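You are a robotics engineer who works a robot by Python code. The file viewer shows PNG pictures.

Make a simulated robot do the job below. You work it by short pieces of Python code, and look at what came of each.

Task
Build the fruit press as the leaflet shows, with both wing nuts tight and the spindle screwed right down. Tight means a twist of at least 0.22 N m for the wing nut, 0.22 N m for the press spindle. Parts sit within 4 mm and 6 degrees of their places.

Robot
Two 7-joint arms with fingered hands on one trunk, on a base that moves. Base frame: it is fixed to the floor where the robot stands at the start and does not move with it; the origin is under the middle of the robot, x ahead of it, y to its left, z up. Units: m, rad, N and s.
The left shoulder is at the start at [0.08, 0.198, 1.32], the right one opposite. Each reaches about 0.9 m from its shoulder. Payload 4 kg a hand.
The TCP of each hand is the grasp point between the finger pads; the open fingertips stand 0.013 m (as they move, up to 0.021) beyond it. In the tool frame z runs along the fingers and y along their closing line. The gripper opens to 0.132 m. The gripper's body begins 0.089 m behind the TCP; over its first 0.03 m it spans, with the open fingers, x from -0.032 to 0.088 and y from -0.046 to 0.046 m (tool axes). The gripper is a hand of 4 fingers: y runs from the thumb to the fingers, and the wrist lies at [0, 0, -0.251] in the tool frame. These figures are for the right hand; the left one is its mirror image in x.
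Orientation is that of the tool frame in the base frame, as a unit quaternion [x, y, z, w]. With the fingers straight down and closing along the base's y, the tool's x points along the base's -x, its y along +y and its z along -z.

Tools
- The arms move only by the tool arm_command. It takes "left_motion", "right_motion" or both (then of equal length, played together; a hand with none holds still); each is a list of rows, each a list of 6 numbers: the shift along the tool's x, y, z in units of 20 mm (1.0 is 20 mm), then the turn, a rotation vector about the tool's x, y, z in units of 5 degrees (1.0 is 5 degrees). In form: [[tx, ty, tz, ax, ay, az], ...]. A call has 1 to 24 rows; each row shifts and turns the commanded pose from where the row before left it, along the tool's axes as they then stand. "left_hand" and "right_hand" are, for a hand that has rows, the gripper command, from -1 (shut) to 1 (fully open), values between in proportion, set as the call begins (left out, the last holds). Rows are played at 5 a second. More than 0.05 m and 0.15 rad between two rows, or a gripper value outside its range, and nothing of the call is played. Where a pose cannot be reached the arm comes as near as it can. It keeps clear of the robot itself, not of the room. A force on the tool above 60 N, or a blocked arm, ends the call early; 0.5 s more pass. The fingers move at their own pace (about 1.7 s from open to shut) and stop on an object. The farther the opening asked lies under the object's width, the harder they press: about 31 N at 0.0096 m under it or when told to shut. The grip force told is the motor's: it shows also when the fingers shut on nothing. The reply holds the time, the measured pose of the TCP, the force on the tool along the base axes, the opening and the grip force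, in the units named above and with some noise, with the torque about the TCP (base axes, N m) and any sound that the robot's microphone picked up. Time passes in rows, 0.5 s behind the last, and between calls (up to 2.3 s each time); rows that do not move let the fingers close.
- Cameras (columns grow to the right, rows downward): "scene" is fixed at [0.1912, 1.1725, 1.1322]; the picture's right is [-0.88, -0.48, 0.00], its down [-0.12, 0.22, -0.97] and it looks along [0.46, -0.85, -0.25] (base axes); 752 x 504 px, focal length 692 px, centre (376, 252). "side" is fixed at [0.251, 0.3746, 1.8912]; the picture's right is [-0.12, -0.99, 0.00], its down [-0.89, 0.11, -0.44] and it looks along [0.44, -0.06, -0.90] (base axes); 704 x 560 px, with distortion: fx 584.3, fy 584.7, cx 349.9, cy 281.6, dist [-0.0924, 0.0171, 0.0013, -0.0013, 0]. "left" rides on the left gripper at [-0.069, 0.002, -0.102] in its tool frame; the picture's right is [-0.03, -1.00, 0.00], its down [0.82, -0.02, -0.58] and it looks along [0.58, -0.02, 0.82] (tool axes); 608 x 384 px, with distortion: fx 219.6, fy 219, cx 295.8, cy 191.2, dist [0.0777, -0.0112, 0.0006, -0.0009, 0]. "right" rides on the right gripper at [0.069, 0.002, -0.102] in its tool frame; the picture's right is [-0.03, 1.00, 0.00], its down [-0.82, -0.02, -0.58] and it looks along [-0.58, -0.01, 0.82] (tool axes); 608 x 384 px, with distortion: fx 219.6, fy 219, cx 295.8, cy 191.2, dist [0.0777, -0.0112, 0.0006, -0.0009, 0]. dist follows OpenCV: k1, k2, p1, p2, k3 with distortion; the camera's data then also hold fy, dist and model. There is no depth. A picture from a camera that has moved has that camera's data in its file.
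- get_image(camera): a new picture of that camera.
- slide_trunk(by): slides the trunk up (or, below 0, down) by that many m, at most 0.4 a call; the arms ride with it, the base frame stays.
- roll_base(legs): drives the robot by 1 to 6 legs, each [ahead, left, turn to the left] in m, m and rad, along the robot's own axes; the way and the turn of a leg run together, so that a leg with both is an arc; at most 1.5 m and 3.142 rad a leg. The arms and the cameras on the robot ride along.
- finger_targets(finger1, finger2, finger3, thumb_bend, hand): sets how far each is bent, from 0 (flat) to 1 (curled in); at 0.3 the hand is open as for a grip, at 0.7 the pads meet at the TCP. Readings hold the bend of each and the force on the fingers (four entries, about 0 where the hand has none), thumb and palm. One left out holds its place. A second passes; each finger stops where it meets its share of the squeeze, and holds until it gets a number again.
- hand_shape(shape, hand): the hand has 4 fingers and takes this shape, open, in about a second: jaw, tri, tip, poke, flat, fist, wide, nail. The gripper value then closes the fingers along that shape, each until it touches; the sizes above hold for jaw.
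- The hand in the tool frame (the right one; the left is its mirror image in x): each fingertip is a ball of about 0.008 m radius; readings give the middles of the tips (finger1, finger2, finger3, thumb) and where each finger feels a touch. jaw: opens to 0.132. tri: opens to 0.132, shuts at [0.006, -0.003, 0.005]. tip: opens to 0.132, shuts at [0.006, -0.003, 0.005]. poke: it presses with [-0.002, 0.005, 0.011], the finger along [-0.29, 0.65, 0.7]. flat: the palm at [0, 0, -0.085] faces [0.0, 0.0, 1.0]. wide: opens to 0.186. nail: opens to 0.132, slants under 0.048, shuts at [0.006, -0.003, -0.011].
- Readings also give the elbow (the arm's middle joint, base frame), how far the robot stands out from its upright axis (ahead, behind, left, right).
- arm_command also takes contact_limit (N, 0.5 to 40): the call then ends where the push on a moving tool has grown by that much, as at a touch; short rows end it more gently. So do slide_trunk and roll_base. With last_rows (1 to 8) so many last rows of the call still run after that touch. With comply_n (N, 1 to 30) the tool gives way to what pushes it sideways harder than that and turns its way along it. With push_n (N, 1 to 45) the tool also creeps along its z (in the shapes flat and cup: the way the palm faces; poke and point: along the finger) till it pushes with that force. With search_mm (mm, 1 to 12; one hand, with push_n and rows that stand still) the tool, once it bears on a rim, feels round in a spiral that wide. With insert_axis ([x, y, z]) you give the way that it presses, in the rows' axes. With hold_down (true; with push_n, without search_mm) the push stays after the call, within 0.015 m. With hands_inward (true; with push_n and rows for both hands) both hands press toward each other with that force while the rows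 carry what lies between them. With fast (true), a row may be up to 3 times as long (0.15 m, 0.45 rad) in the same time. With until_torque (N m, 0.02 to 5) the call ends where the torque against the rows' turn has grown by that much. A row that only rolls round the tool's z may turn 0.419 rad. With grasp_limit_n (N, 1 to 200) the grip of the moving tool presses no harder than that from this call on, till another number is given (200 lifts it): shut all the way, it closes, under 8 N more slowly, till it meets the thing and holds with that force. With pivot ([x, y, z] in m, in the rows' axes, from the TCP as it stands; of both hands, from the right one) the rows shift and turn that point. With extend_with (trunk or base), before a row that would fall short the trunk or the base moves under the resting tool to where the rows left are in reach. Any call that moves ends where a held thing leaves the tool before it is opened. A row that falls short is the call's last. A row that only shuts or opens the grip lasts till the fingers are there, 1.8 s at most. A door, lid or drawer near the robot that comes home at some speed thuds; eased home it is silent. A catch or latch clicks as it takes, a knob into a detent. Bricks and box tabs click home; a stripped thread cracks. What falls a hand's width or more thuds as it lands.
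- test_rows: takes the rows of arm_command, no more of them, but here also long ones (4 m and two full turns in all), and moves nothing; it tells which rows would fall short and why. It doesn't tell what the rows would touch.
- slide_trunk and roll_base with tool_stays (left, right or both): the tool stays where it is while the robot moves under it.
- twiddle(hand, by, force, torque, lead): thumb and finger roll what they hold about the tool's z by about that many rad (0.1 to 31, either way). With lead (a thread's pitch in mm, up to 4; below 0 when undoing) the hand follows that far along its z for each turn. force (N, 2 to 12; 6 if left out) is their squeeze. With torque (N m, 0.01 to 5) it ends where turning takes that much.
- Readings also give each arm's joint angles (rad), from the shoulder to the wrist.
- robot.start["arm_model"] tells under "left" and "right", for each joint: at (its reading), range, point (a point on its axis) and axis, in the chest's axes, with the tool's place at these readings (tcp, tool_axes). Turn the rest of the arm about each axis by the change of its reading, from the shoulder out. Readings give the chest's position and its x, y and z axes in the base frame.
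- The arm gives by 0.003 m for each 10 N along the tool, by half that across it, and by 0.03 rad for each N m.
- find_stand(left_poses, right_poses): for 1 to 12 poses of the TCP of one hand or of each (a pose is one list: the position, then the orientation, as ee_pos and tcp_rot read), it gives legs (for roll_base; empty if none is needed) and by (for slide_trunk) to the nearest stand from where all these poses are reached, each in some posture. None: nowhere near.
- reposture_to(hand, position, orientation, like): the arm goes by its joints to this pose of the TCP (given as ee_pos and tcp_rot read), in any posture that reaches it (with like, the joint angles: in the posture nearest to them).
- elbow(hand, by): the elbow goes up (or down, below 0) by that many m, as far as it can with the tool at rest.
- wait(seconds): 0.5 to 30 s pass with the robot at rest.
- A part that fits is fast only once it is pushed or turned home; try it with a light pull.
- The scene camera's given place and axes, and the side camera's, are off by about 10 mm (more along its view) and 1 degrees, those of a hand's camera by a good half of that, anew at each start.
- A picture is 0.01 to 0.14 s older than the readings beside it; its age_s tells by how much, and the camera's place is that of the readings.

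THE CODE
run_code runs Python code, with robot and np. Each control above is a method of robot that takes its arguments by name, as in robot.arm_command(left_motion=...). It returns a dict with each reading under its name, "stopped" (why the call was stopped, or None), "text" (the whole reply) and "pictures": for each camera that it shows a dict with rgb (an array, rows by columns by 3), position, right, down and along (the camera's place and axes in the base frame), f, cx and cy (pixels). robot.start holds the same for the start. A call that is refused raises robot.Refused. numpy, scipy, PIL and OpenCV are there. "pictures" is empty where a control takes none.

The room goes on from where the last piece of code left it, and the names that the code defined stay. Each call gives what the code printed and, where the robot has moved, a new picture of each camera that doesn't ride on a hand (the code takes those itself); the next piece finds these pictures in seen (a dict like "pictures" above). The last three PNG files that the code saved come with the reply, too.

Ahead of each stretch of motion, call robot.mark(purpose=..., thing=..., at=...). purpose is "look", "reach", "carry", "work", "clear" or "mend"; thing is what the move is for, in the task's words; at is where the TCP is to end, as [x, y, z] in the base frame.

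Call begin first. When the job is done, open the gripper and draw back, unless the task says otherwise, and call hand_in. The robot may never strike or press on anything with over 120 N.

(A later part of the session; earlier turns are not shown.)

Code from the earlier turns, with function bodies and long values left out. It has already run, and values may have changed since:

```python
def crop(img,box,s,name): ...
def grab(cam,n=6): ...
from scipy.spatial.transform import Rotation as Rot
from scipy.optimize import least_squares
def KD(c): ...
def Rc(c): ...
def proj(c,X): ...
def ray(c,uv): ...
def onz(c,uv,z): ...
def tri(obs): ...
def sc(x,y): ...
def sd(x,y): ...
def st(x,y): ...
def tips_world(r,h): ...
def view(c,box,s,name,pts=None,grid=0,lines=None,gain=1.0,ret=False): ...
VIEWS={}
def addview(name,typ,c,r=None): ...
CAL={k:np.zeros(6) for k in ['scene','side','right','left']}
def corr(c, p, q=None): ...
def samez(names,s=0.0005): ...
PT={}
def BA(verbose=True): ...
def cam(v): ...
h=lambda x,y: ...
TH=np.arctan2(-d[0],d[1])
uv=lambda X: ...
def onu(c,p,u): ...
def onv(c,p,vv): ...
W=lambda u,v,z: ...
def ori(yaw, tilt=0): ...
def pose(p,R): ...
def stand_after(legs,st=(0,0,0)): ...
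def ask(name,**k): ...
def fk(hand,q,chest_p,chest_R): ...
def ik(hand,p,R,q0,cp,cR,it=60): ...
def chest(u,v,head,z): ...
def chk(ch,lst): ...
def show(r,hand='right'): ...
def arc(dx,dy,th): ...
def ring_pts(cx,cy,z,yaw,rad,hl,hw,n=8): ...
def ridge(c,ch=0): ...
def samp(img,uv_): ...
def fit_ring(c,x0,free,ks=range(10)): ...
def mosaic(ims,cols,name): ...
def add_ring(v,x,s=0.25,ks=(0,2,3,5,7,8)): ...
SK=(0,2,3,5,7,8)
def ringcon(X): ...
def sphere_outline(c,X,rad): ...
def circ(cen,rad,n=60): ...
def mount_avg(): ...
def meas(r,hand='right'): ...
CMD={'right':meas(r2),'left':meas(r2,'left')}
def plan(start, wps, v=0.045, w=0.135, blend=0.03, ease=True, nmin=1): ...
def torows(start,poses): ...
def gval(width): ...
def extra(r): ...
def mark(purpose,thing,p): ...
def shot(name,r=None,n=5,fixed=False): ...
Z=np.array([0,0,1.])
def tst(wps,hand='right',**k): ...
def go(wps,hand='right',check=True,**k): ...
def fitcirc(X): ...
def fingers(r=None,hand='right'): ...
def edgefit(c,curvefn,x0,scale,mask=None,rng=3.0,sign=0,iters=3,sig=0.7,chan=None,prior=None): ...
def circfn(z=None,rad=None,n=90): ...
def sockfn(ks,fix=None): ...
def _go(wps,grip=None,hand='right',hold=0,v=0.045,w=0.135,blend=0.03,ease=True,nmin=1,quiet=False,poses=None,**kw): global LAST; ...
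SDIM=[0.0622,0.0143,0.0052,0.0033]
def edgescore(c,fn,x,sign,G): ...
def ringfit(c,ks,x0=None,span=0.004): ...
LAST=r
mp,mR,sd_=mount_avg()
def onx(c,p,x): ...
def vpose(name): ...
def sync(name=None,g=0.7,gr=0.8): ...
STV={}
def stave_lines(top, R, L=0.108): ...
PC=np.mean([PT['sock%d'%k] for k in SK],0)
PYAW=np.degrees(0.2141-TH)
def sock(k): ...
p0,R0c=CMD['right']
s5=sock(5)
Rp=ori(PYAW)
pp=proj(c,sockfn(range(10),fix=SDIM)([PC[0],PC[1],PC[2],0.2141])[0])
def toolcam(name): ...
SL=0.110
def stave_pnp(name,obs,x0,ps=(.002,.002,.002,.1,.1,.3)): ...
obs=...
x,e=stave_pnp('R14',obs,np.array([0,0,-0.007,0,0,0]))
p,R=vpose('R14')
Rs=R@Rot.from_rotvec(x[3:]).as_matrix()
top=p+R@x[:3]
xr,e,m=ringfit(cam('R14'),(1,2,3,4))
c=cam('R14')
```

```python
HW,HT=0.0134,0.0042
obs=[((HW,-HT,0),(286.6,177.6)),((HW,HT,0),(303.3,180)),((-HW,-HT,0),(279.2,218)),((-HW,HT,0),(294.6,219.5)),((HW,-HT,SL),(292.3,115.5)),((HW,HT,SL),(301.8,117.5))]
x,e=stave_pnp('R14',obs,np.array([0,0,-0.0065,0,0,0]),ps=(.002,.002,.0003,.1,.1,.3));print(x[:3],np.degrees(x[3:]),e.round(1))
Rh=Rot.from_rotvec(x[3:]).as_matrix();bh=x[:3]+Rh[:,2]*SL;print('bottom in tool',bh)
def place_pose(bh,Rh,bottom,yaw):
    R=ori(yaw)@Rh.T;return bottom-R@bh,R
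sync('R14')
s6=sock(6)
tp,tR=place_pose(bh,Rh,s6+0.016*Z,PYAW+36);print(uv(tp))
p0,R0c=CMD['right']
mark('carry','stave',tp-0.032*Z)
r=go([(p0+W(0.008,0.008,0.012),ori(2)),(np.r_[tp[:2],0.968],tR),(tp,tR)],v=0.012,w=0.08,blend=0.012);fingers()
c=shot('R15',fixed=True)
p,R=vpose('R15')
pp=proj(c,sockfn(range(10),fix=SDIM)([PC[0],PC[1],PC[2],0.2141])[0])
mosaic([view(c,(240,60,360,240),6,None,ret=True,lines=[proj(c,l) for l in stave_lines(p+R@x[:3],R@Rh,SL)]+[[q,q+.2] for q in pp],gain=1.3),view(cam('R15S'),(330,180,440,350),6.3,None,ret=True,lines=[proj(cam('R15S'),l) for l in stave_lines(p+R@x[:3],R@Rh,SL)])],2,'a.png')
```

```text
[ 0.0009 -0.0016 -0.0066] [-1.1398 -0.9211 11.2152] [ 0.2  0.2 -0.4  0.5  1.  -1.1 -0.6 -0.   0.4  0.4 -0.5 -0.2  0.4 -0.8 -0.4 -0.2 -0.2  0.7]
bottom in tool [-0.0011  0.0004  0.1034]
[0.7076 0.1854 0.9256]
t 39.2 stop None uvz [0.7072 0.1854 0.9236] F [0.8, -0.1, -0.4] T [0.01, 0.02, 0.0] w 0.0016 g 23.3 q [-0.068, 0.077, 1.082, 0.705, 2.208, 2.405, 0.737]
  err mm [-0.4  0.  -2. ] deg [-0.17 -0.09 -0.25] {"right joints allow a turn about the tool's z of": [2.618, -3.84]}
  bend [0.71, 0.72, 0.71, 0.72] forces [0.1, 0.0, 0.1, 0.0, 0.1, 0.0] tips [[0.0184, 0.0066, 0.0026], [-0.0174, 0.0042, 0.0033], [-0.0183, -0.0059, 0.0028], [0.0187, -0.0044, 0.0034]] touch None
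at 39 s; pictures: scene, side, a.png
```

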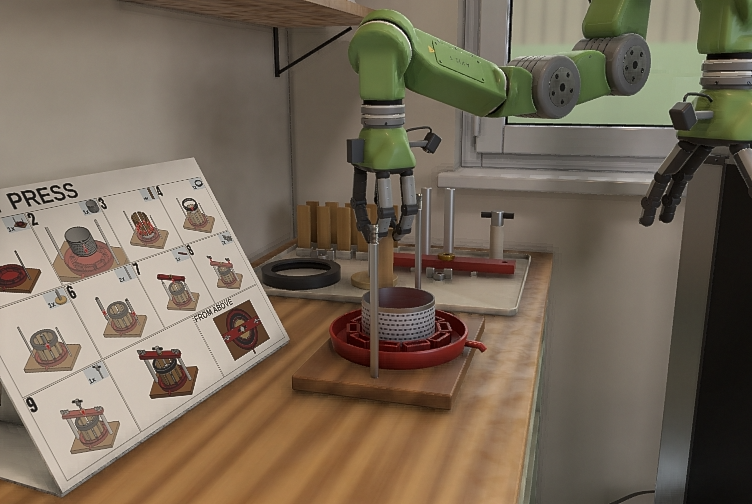

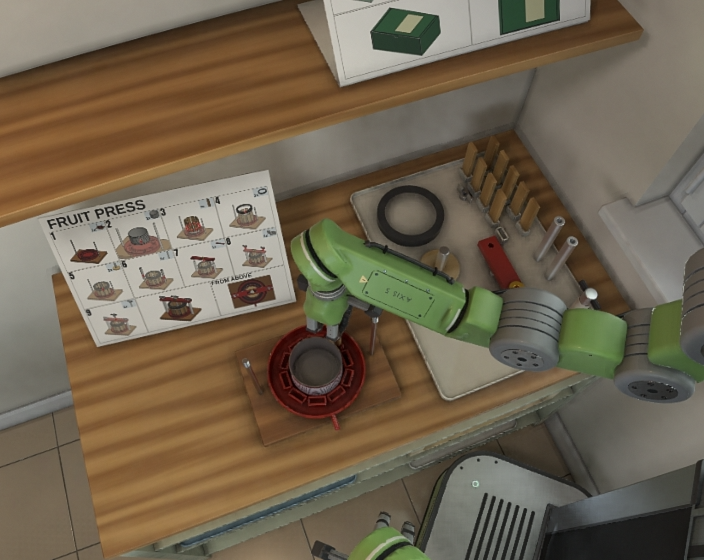

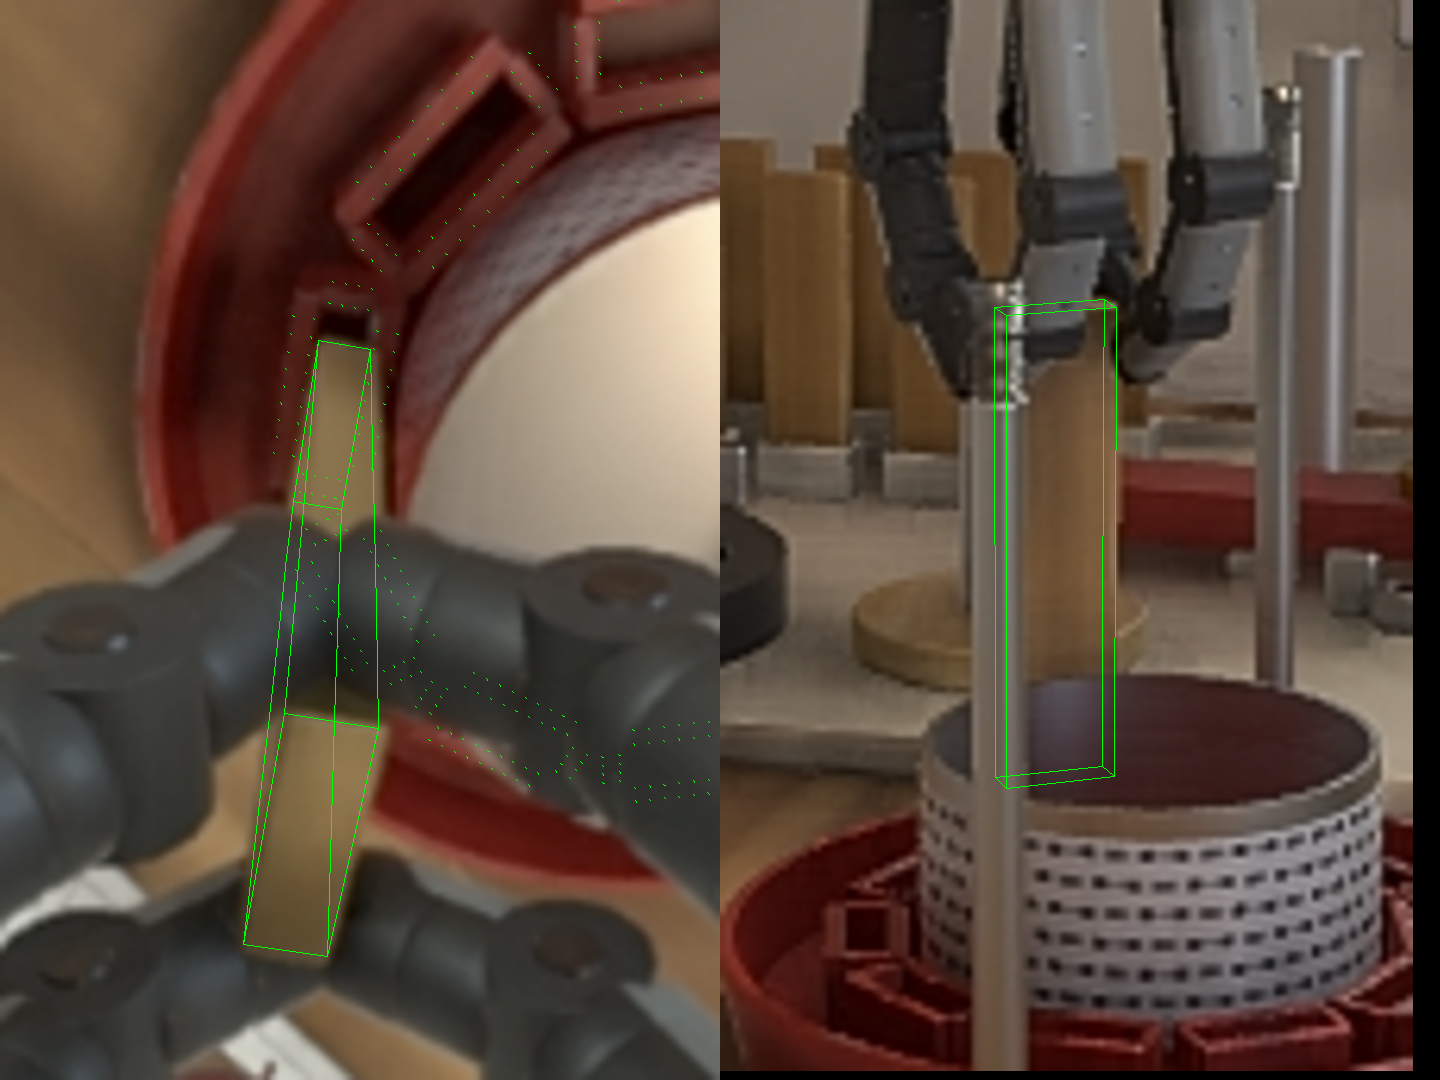

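```python
def sock_from(xr,k):
    a=xr[3]+np.radians(90+36*k);return xr[:3]+0.0622*np.array([np.cos(a),np.sin(a),0])
xr,e,m=ringfit(cam('R15'),(3,4,5));print(uv(xr[:3]),xr[3],m,len(e))
p,R=vpose('R15');b=p+R@bh;d=sock_from(xr,6)-b;print('offset',uv(d)*1000)
p0,R0c=CMD['right'];p1=p0+np.r_[d[:2],0]
r=go([(p1-0.006*Z,R0c),(p1-0.036*Z,R0c)],v=0.005,ease=False,blend=0.002,contact_limit=5);fingers();print(r['text'][-700:])
c=shot('R16',fixed=True)
mosaic([view(c,(240,60,360,240),6,None,ret=True,gain=1.3),view(cam('R16S'),(330,180,440,350),6.3,None,ret=True)],2,'a.png')
```

```text
[0.673  0.235  0.8056] 0.21429875709919396 0.3025501874267173 154
offset [  0.1424   0.2273 -15.3832]
t 41.1 stop None uvz [0.7074 0.1862 0.8905] F [-0.8, 0.0, 4.9] T [-0.01, 0.04, 0.04] w 0.0016 g 24.3 q [-0.066, 0.089, 0.972, 0.747, 2.281, 2.3, 0.808]
  err mm [-0.4  0.6  0.9] deg [-0.03 -0.16 -0.15] {"right joints allow a turn about the tool's z of": [2.443, -4.014]}
  bend [0.71, 0.72, 0.72, 0.72] forces [0.1, 0.0, 0.0, 0.0, 0.0, 0.0] tips [[0.0184, 0.0066, 0.0026], [-0.0174, 0.0042, 0.0033], [-0.0183, -0.0048, 0.0033], [0.0187, -0.0044, 0.0034]] touch None
: 0.0016
right_finger_force: 24.3
right_shape: tip
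right_bend: [0.71, 0.72, 0.72, 0.72]
right_finger forces: [0.1, 0.0, 0.0, 0.0, 0.0, 0.0]
right_fingertips: [[0.0184, 0.0066, 0.0026], [-0.0174, 0.0042, 0.0033], [-0.0183, -0.0048, 0.0033], [0.0187, -0.0044, 0.0034]]
right_joint angles: [-0.066, 0.089, 0.972, 0.747, 2.281, 2.3, 0.808]
right_elbow: [0.5117, 0.0693, 1.1034]
right joints allow a turn about the tool's z of: [2.443, -4.014]
trunk travel left (down, up): [-0.73, 0.11]
robot x, y, heading: [0.2229, -0.0629, 1.053]
stands out: [0.626, 0.275, 0.275, 0.275]
chest position: [0.2226, -0.0606, 1.3246]
chest axes: [[0.4965, 0.868, -0.0015], [-0.868, 0.4965, -0.0002], [0.0006, 0.0014, 1.0]]
at 41 s; pictures: scene, side, a.png
```

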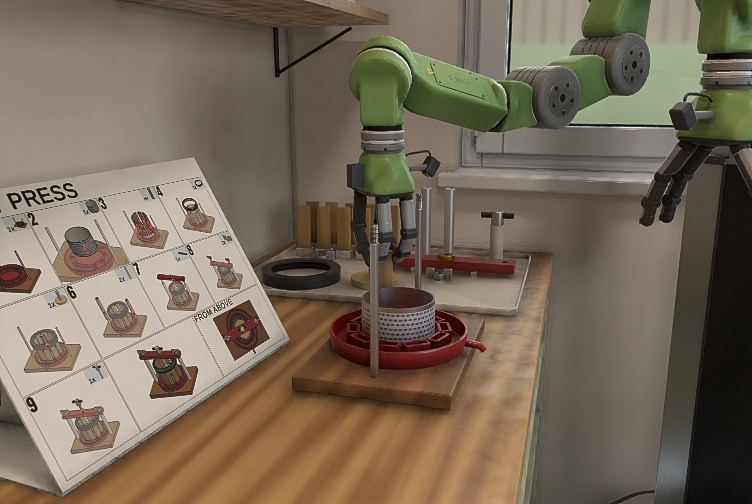

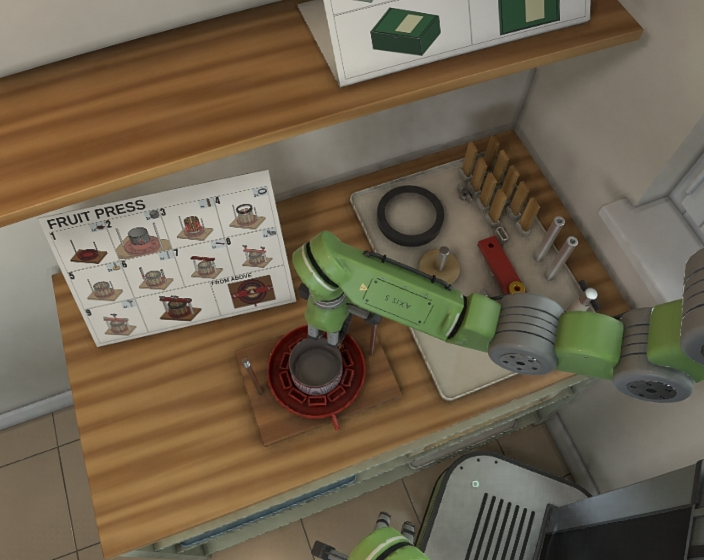

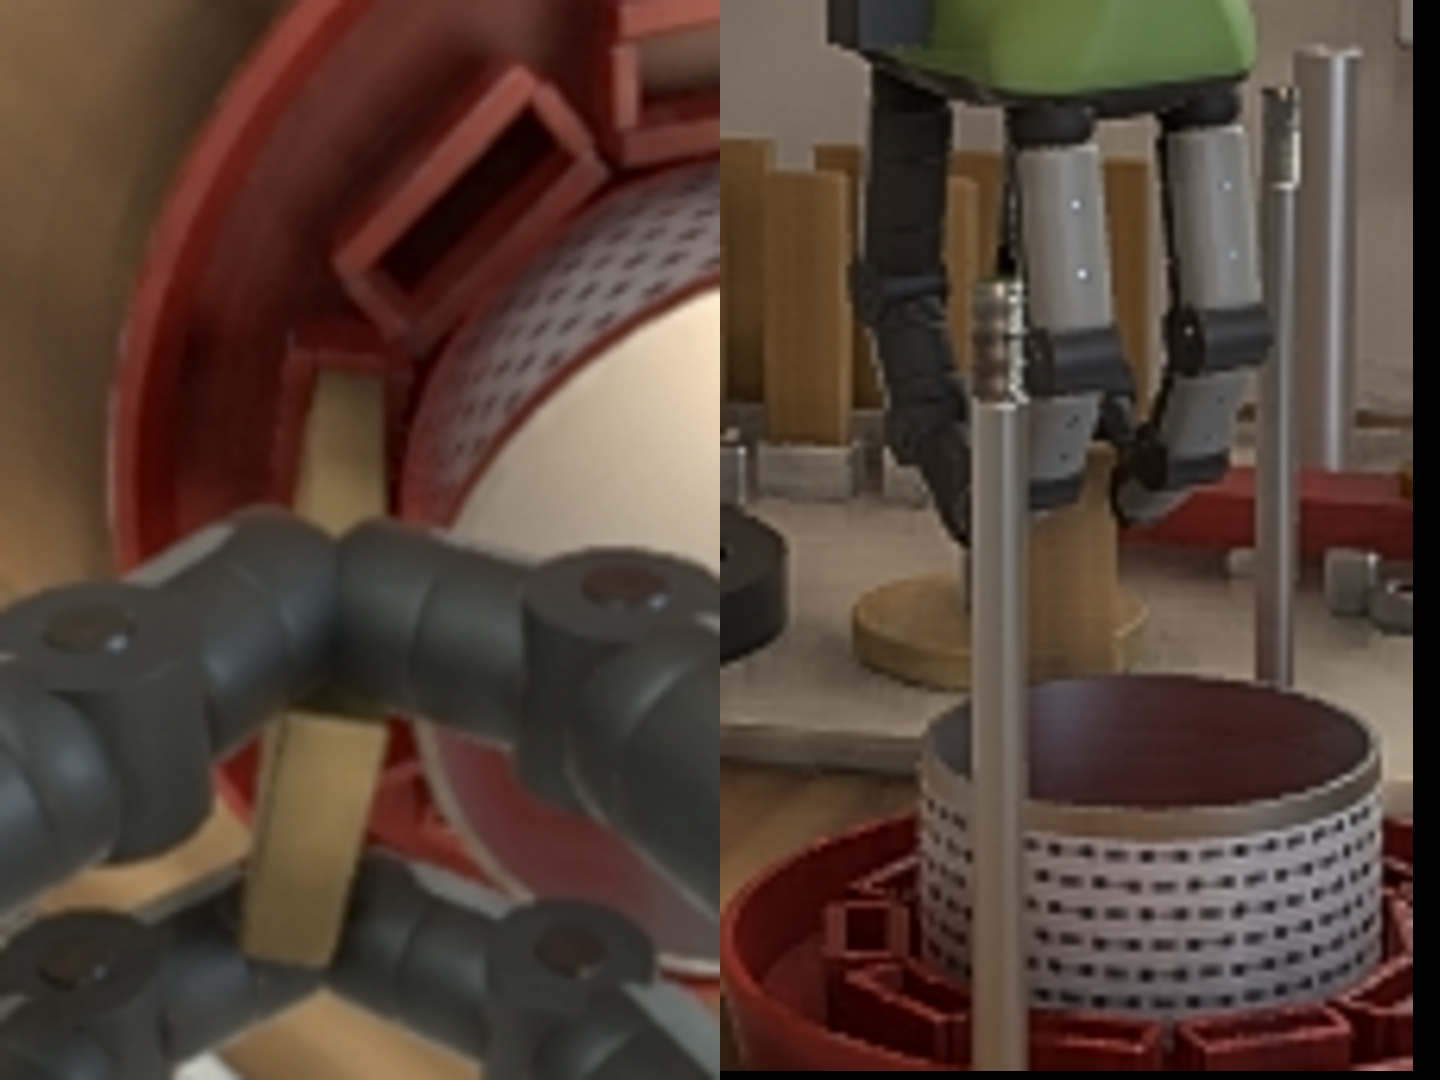

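```python
p0,R0c=CMD['right']
mark('work','stave',p0-0.003*Z)
r=go([(p0-0.003*Z,R0c)],v=0.0015,ease=False,hold=2);print([l for l in r['text'].split('\n') if 'sound' in l or 'hear' in l or 'click' in l])
r=go([(p0+0.004*Z,R0c)],v=0.002,ease=False,hold=2);print([l for l in r['text'].split('\n') if 'sound' in l or 'hear' in l or 'click' in l]);fingers()
c=shot('R17',fixed=True)
mosaic([view(c,(240,60,360,240),6,None,ret=True,gain=1.3),view(cam('R17S'),(330,180,440,350),6.3,None,ret=True)],2,'a.png')
```

```text
t 42.1 stop None uvz [0.7079 0.1865 0.8904] F [-0.9, -1.2, 8.8] T [-0.04, 0.03, 0.03] w 0.0014 g 24.2 q [-0.068, 0.094, 0.963, 0.747, 2.285, 2.293, 0.813]
  err mm [0.1 0.9 3.8] deg [ 0.   -0.27 -0.25] {'right_mean force': [-0.78, -1.3, 8.61], "right joints allow a turn about the tool's z of": [2.443, -4.014]}
[]
t 43.4 stop None uvz [0.7089 0.1842 0.8923] F [-1.2, 0.0, -1.5] T [0.01, -0.03, 0.03] w 0.0014 g 24.1 q [-0.066, 0.089, 0.976, 0.745, 2.276, 2.307, 0.805]
  err mm [ 1.1 -1.4 -1.3] deg [-0.21  0.02 -0.15] {'right_mean force': [-0.42, 0.13, -0.87], "right joints allow a turn about the tool's z of": [2.443, -4.014]}
[]
  bend [0.71, 0.72, 0.72, 0.72] forces [0.0, 0.1, 0.0, 0.0, 0.1, 0.1] tips [[0.0184, 0.0066, 0.0026], [-0.0174, 0.0042, 0.0033], [-0.0183, -0.0048, 0.0033], [0.0187, -0.0044, 0.0034]] touch None
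at 43 s; pictures: scene, side, a.png
```

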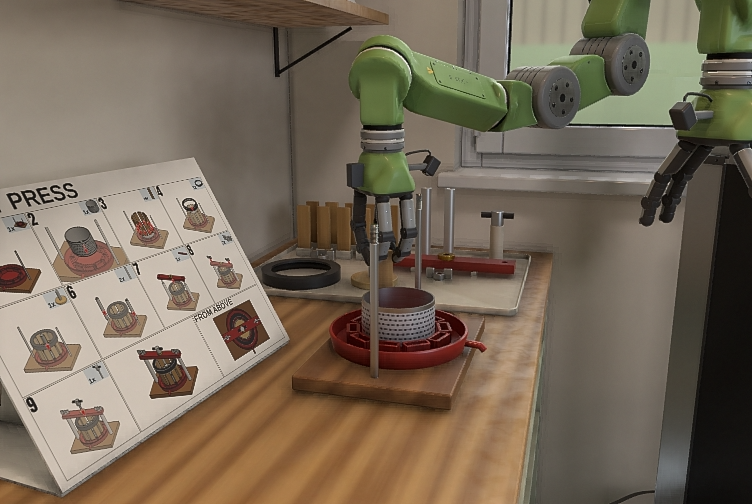

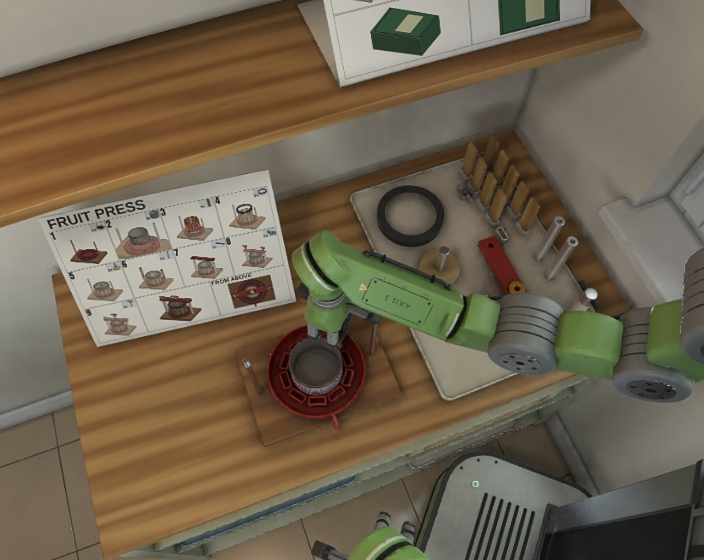

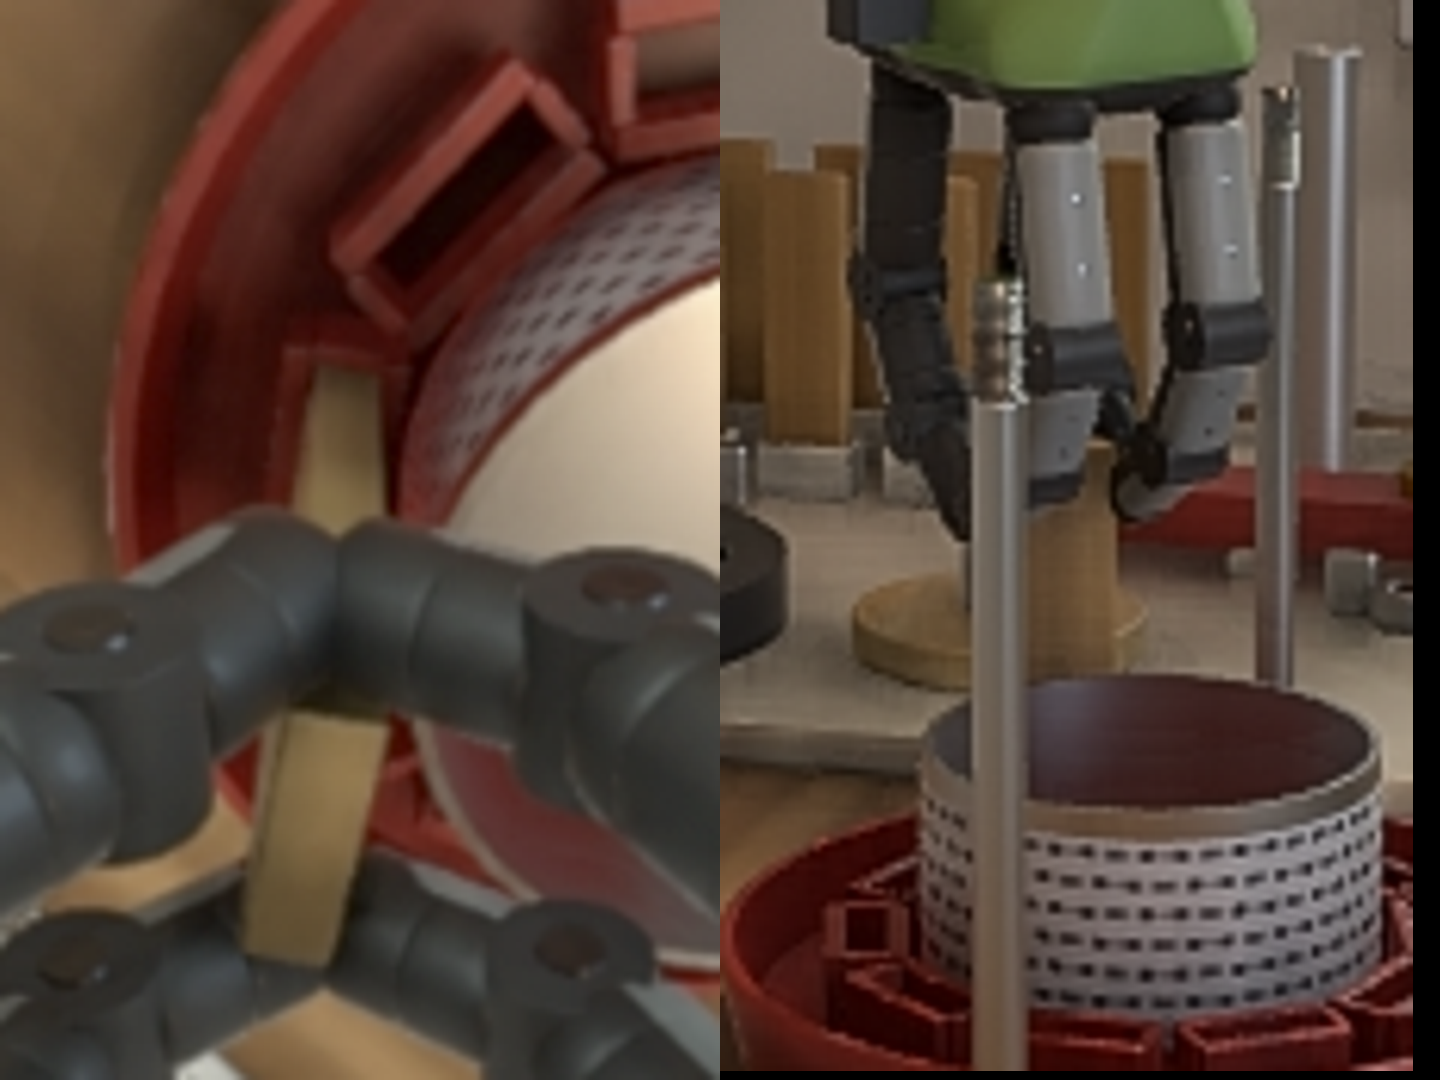

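```python
r=go([(p0+0.0075*Z,R0c)],v=0.002,ease=False,hold=2)
c=shot('R18',fixed=True)
mosaic([view(c,(240,60,360,240),6,None,ret=True,gain=1.3),view(cam('R18S'),(330,180,440,350),6.3,None,ret=True)],2,'a.png')
```

```text
t 44.3 stop None uvz [0.7082 0.1859 0.8952] F [-0.4, 0.6, -1.0] T [0.01, -0.03, 0.03] w 0.0014 g 24.1 q [-0.068, 0.087, 0.986, 0.744, 2.267, 2.318, 0.796]
  err mm [ 0.4  0.3 -1.9] deg [-0.06 -0.05 -0.15] {'right_mean force': [-0.08, 0.0, -0.82], "right joints allow a turn about the tool's z of": [2.443, -4.014]}
at 44 s; pictures: scene, side, a.png
```

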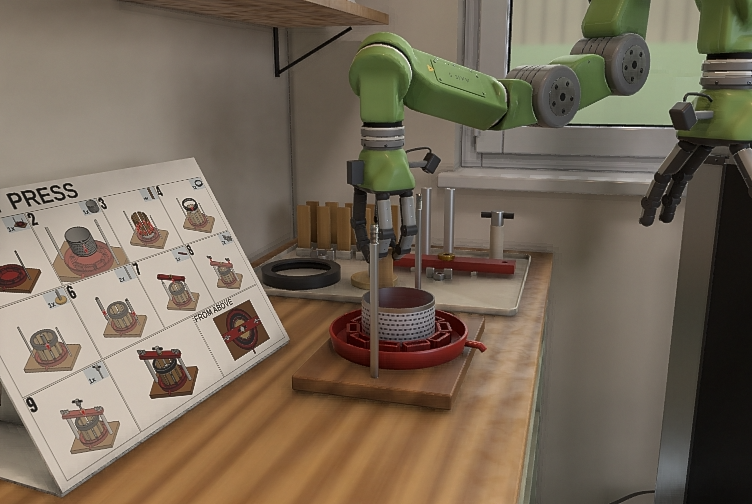

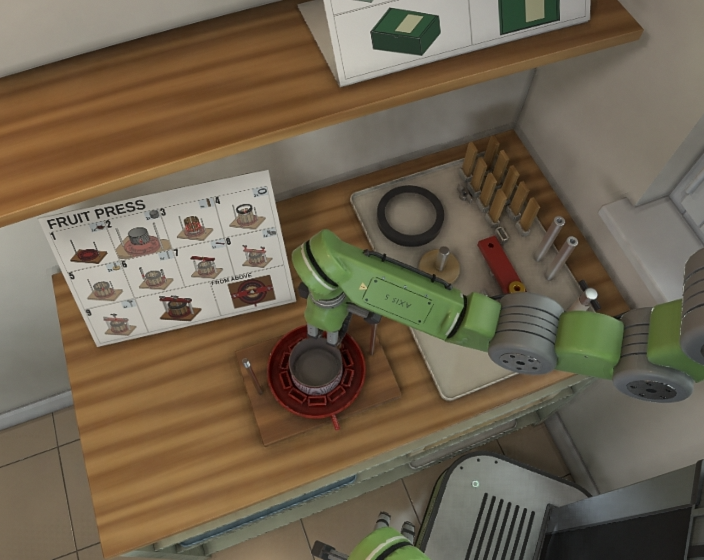

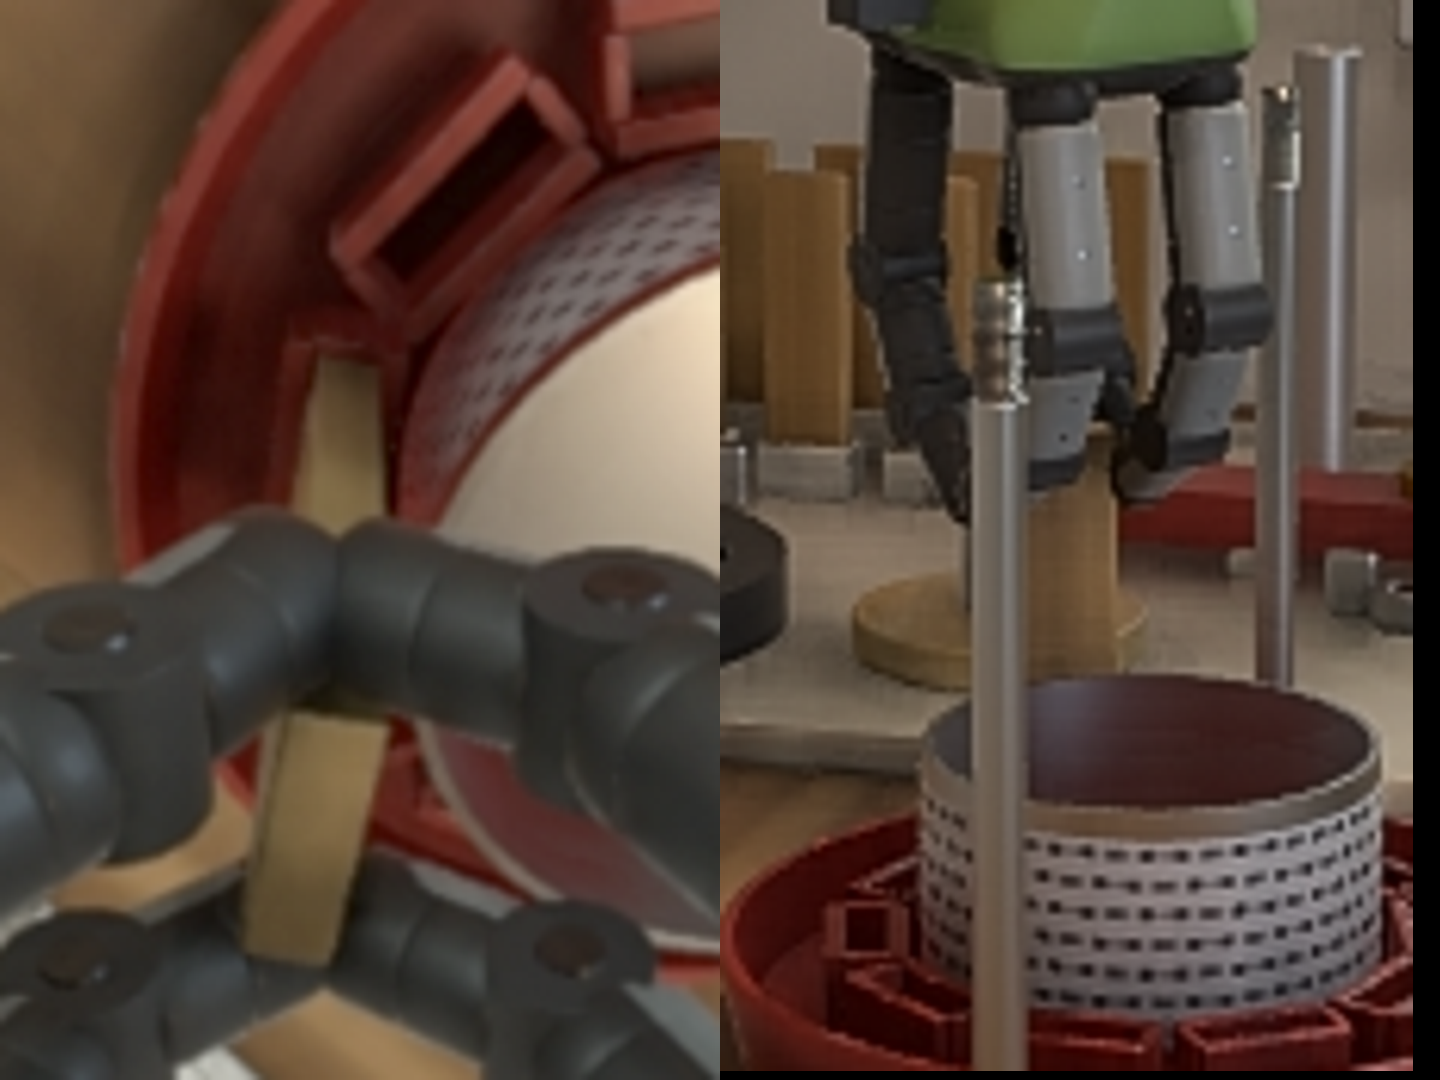

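```python
r=go([(p0-0.009*Z,R0c)],v=0.004,ease=False,hold=2);print(r['text'].split('\n')[-3:])
r=go([(p0+0.006*Z,R0c)],v=0.004,ease=False,hold=2)
```

```text
t 45.8 stop None uvz [0.7082 0.1859 0.8858] F [-0.4, -1.8, 11.5] T [-0.01, 0.0, 0.12] w 0.0015 g 23.7 q [-0.068, 0.098, 0.944, 0.754, 2.295, 2.276, 0.824]
  err mm [0.4 0.3 5.2] deg [ 0.15 -0.35 -0.14] {'right_mean force': [-0.49, -1.46, 10.83], "right joints allow a turn about the tool's z of": [2.269, -4.014]}
['stands out: [0.625, 0.275, 0.275, 0.275]', 'chest position: [0.2227, -0.0626, 1.3234]', 'chest axes: [[0.4966, 0.868, -0.0004], [-0.868, 0.4966, -0.0003], [0.0, 0.0005, 1.0]]']
t 47.2 stop None uvz [0.7073 0.1853 0.8948] F [-0.6, 0.7, -0.9] T [0.01, -0.05, 0.07] w 0.0015 g 23.8 q [-0.068, 0.089, 0.979, 0.749, 2.269, 2.316, 0.792]
  err mm [-0.5 -0.3 -0.8] deg [-0.17 -0.08  0.16] {'right_mean force': [0.01, 0.41, -1.99], "right joints allow a turn about the tool's z of": [2.443, -4.014]}
at 47 s; pictures: scene, side
```

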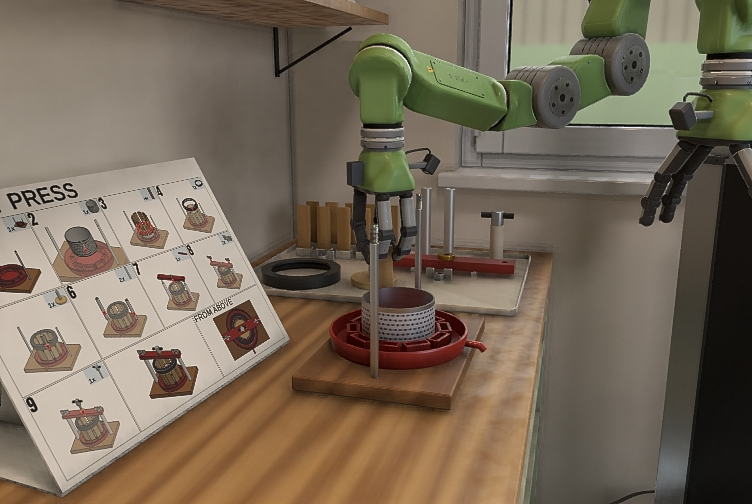

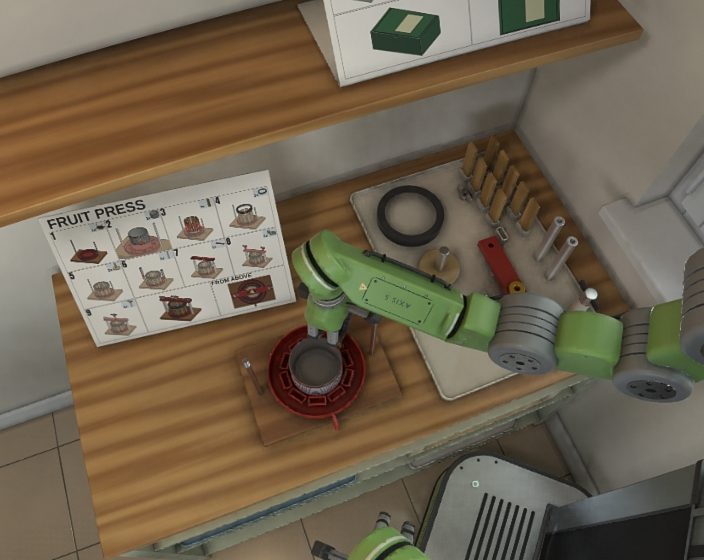

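```python
c=shot('R19',fixed=True)
mosaic([view(cam(v),(260,90,330,240),6.5,None,ret=True,gain=1.4,grid=10) for v in ('R15','R18','R19')],3,'a.png')
mosaic([view(cam(v),(360,220,420,310),8,None,ret=True,gain=1.4,grid=10) for v in ('R16S','R18S','R19S')],3,'b.png')
fingers()
for v in ('R15','R16','R17','R18','R19'):
    xr,e,m=ringfit(cam(v),(3,4,5));print(v,uv(vpose(v)[0]),uv(xr[:3]),'rel z',vpose(v)[0][2]-xr[2],m)
```

```text
bend [0.72, 0.72, 0.72, 0.72] forces [0.0, 0.0, 0.1, 0.0, 0.1, 0.0] tips [[0.0184, 0.0066, 0.0026], [-0.0183, 0.0049, 0.0026], [-0.0183, -0.0048, 0.0033], [0.0187, -0.0044, 0.0034]] touch None
R15 [0.708  0.1858 0.9243] [0.673  0.235  0.8056] rel z 0.11872396349885117 0.3025501874267173
R16 [0.7082 0.1854 0.8909] [0.6728 0.2349 0.806 ] rel z 0.08496120733667789 0.3607598251533382
R17 [0.7092 0.1851 0.8931] [0.6736 0.2338 0.8071] rel z 0.0860518750026733 0.2948550443227673
R18 [0.7075 0.1866 0.8958] [0.672  0.2355 0.8063] rel z 0.0894696301911102 0.29519969303613397
R19 [0.7073 0.1856 0.8951] [0.6715 0.2345 0.8071] rel z 0.08806056573276866 0.29234500423990967
at 47 s; pictures: a.png, b.png
```

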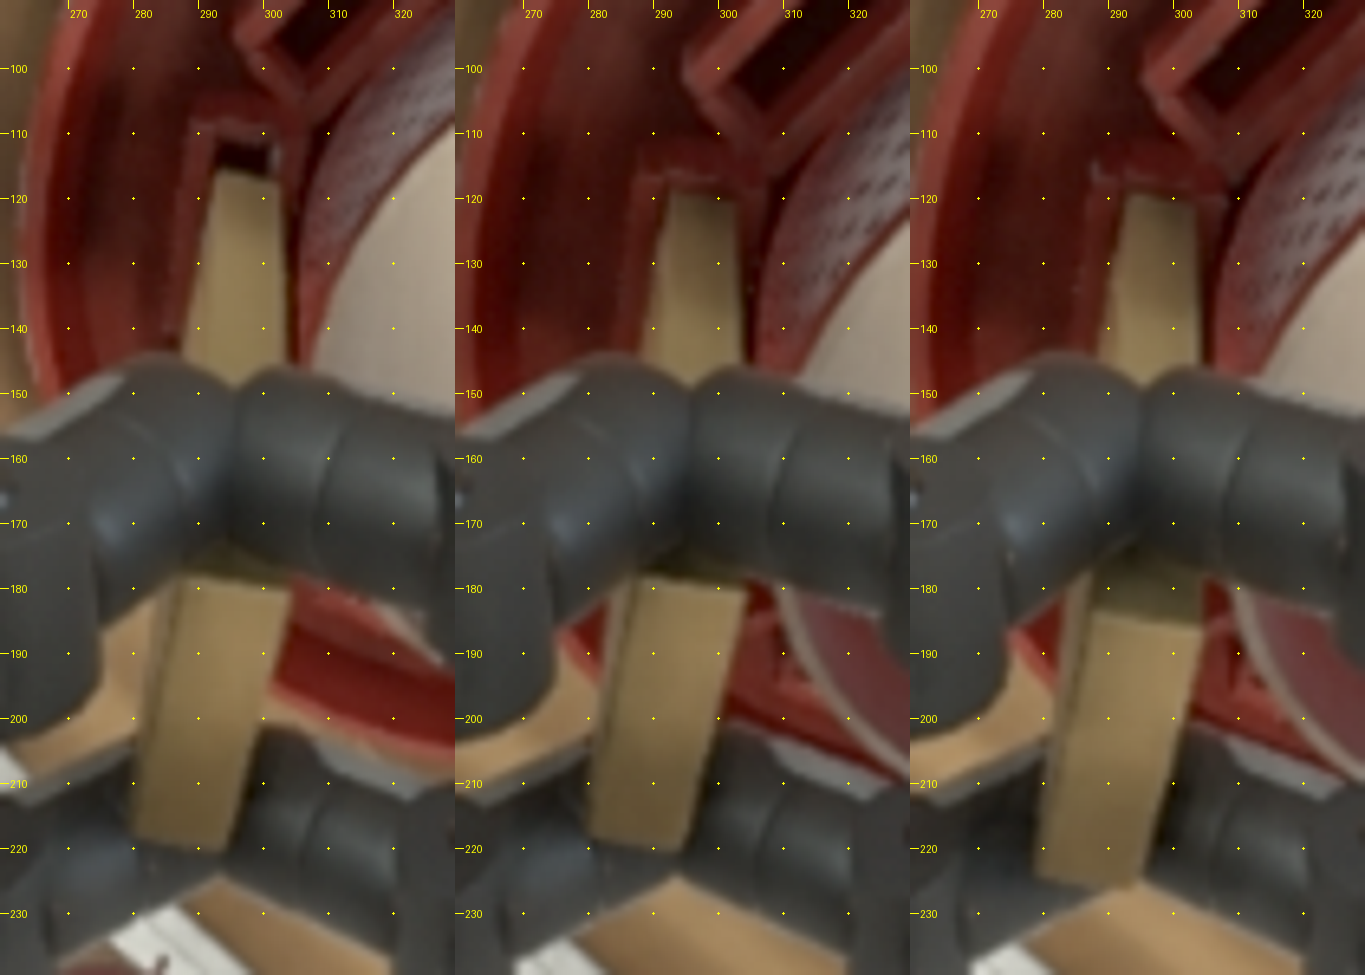

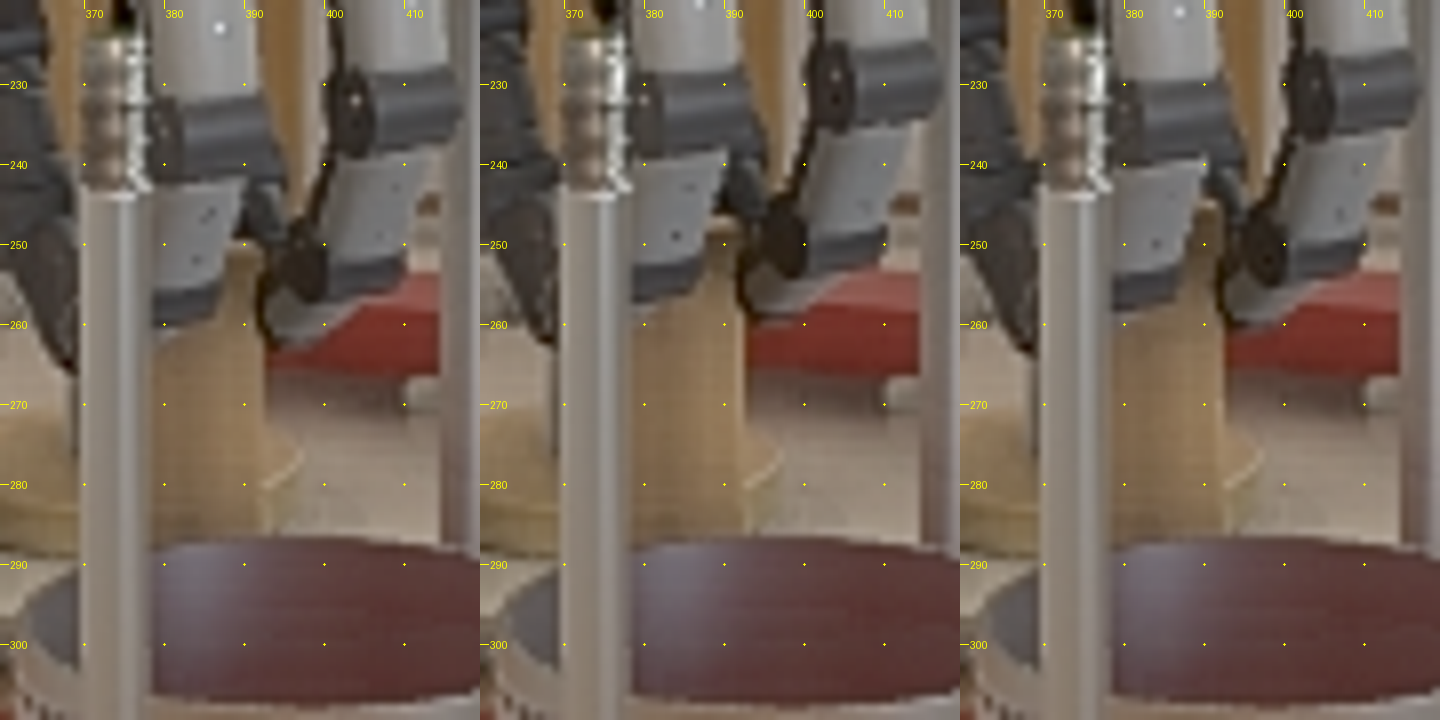

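```python
p0,R0c=CMD['right']
mark('carry','stave',np.r_[p0[:2],0.886])
r=go([(np.r_[p0[:2],0.881],R0c)],v=0.005,ease=False,contact_limit=4)
p0,R0c=CMD['right']
mark('clear','stave',np.r_[p0[:2],0.99])
OPEN=0.044
poses=[(p0,R0c)]*2+plan(CMD['right'],[(np.r_[p0[:2],0.945],R0c)],v=0.03)
r=_go(None,poses=poses,grip=gval(OPEN));fingers()
c=shot('R20',fixed=True)
print(uv(onv(cam('R11S'),(396,35),-0.252)))
mosaic([view(c,(200,40,400,240),4,None,ret=True,gain=1.3),view(cam('R20S'),(330,180,460,350),4.7,None,ret=True)],2,'a.png')
```

```text
t 48.5 stop stopped in row 3 (right hand): the force on the tool changed by as much as was asked; the commanded pose now lies on the row's line, as far along as the tool got uvz [0.7082 0.1862 0.8843] F [0.0, 0.6, 0.6] T [0.06, -0.01, 0.09] w 0.0015 g 24.0 q [-0.066, 0.094, 0.951, 0.756, 2.286, 2.292, 0.808]
  err mm [ 0.5  0.6 -0. ] deg [-0.17 -0.08  0.16] {"right joints allow a turn about the tool's z of": [2.443, -4.014]}
t 50.7 stop None uvz [0.7084 0.186  0.9459] F [-0.6, -0.3, -0.2] T [0.04, -0.01, 0.0] w 0.0453 g 0.2 q [-0.066, 0.084, 1.127, 0.693, 2.149, 2.485, 0.672]
  err mm [0.6 0.3 0.9] deg [-0.17 -0.08  0.01] {"right joints allow a turn about the tool's z of": [2.618, -3.84]}
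  bend [0.57, 0.57, 0.57, 0.56] forces [0.0, 0.1, 0.0, 0.0, 0.1, 0.0] tips [[0.0175, 0.0299, 0.0042], [-0.0172, 0.0306, 0.0052], [-0.0184, -0.0299, 0.0052], [0.0194, -0.0295, 0.0046]] touch None
[ 0.8024 -0.252   1.2169]
at 51 s; pictures: scene, side, a.png
```

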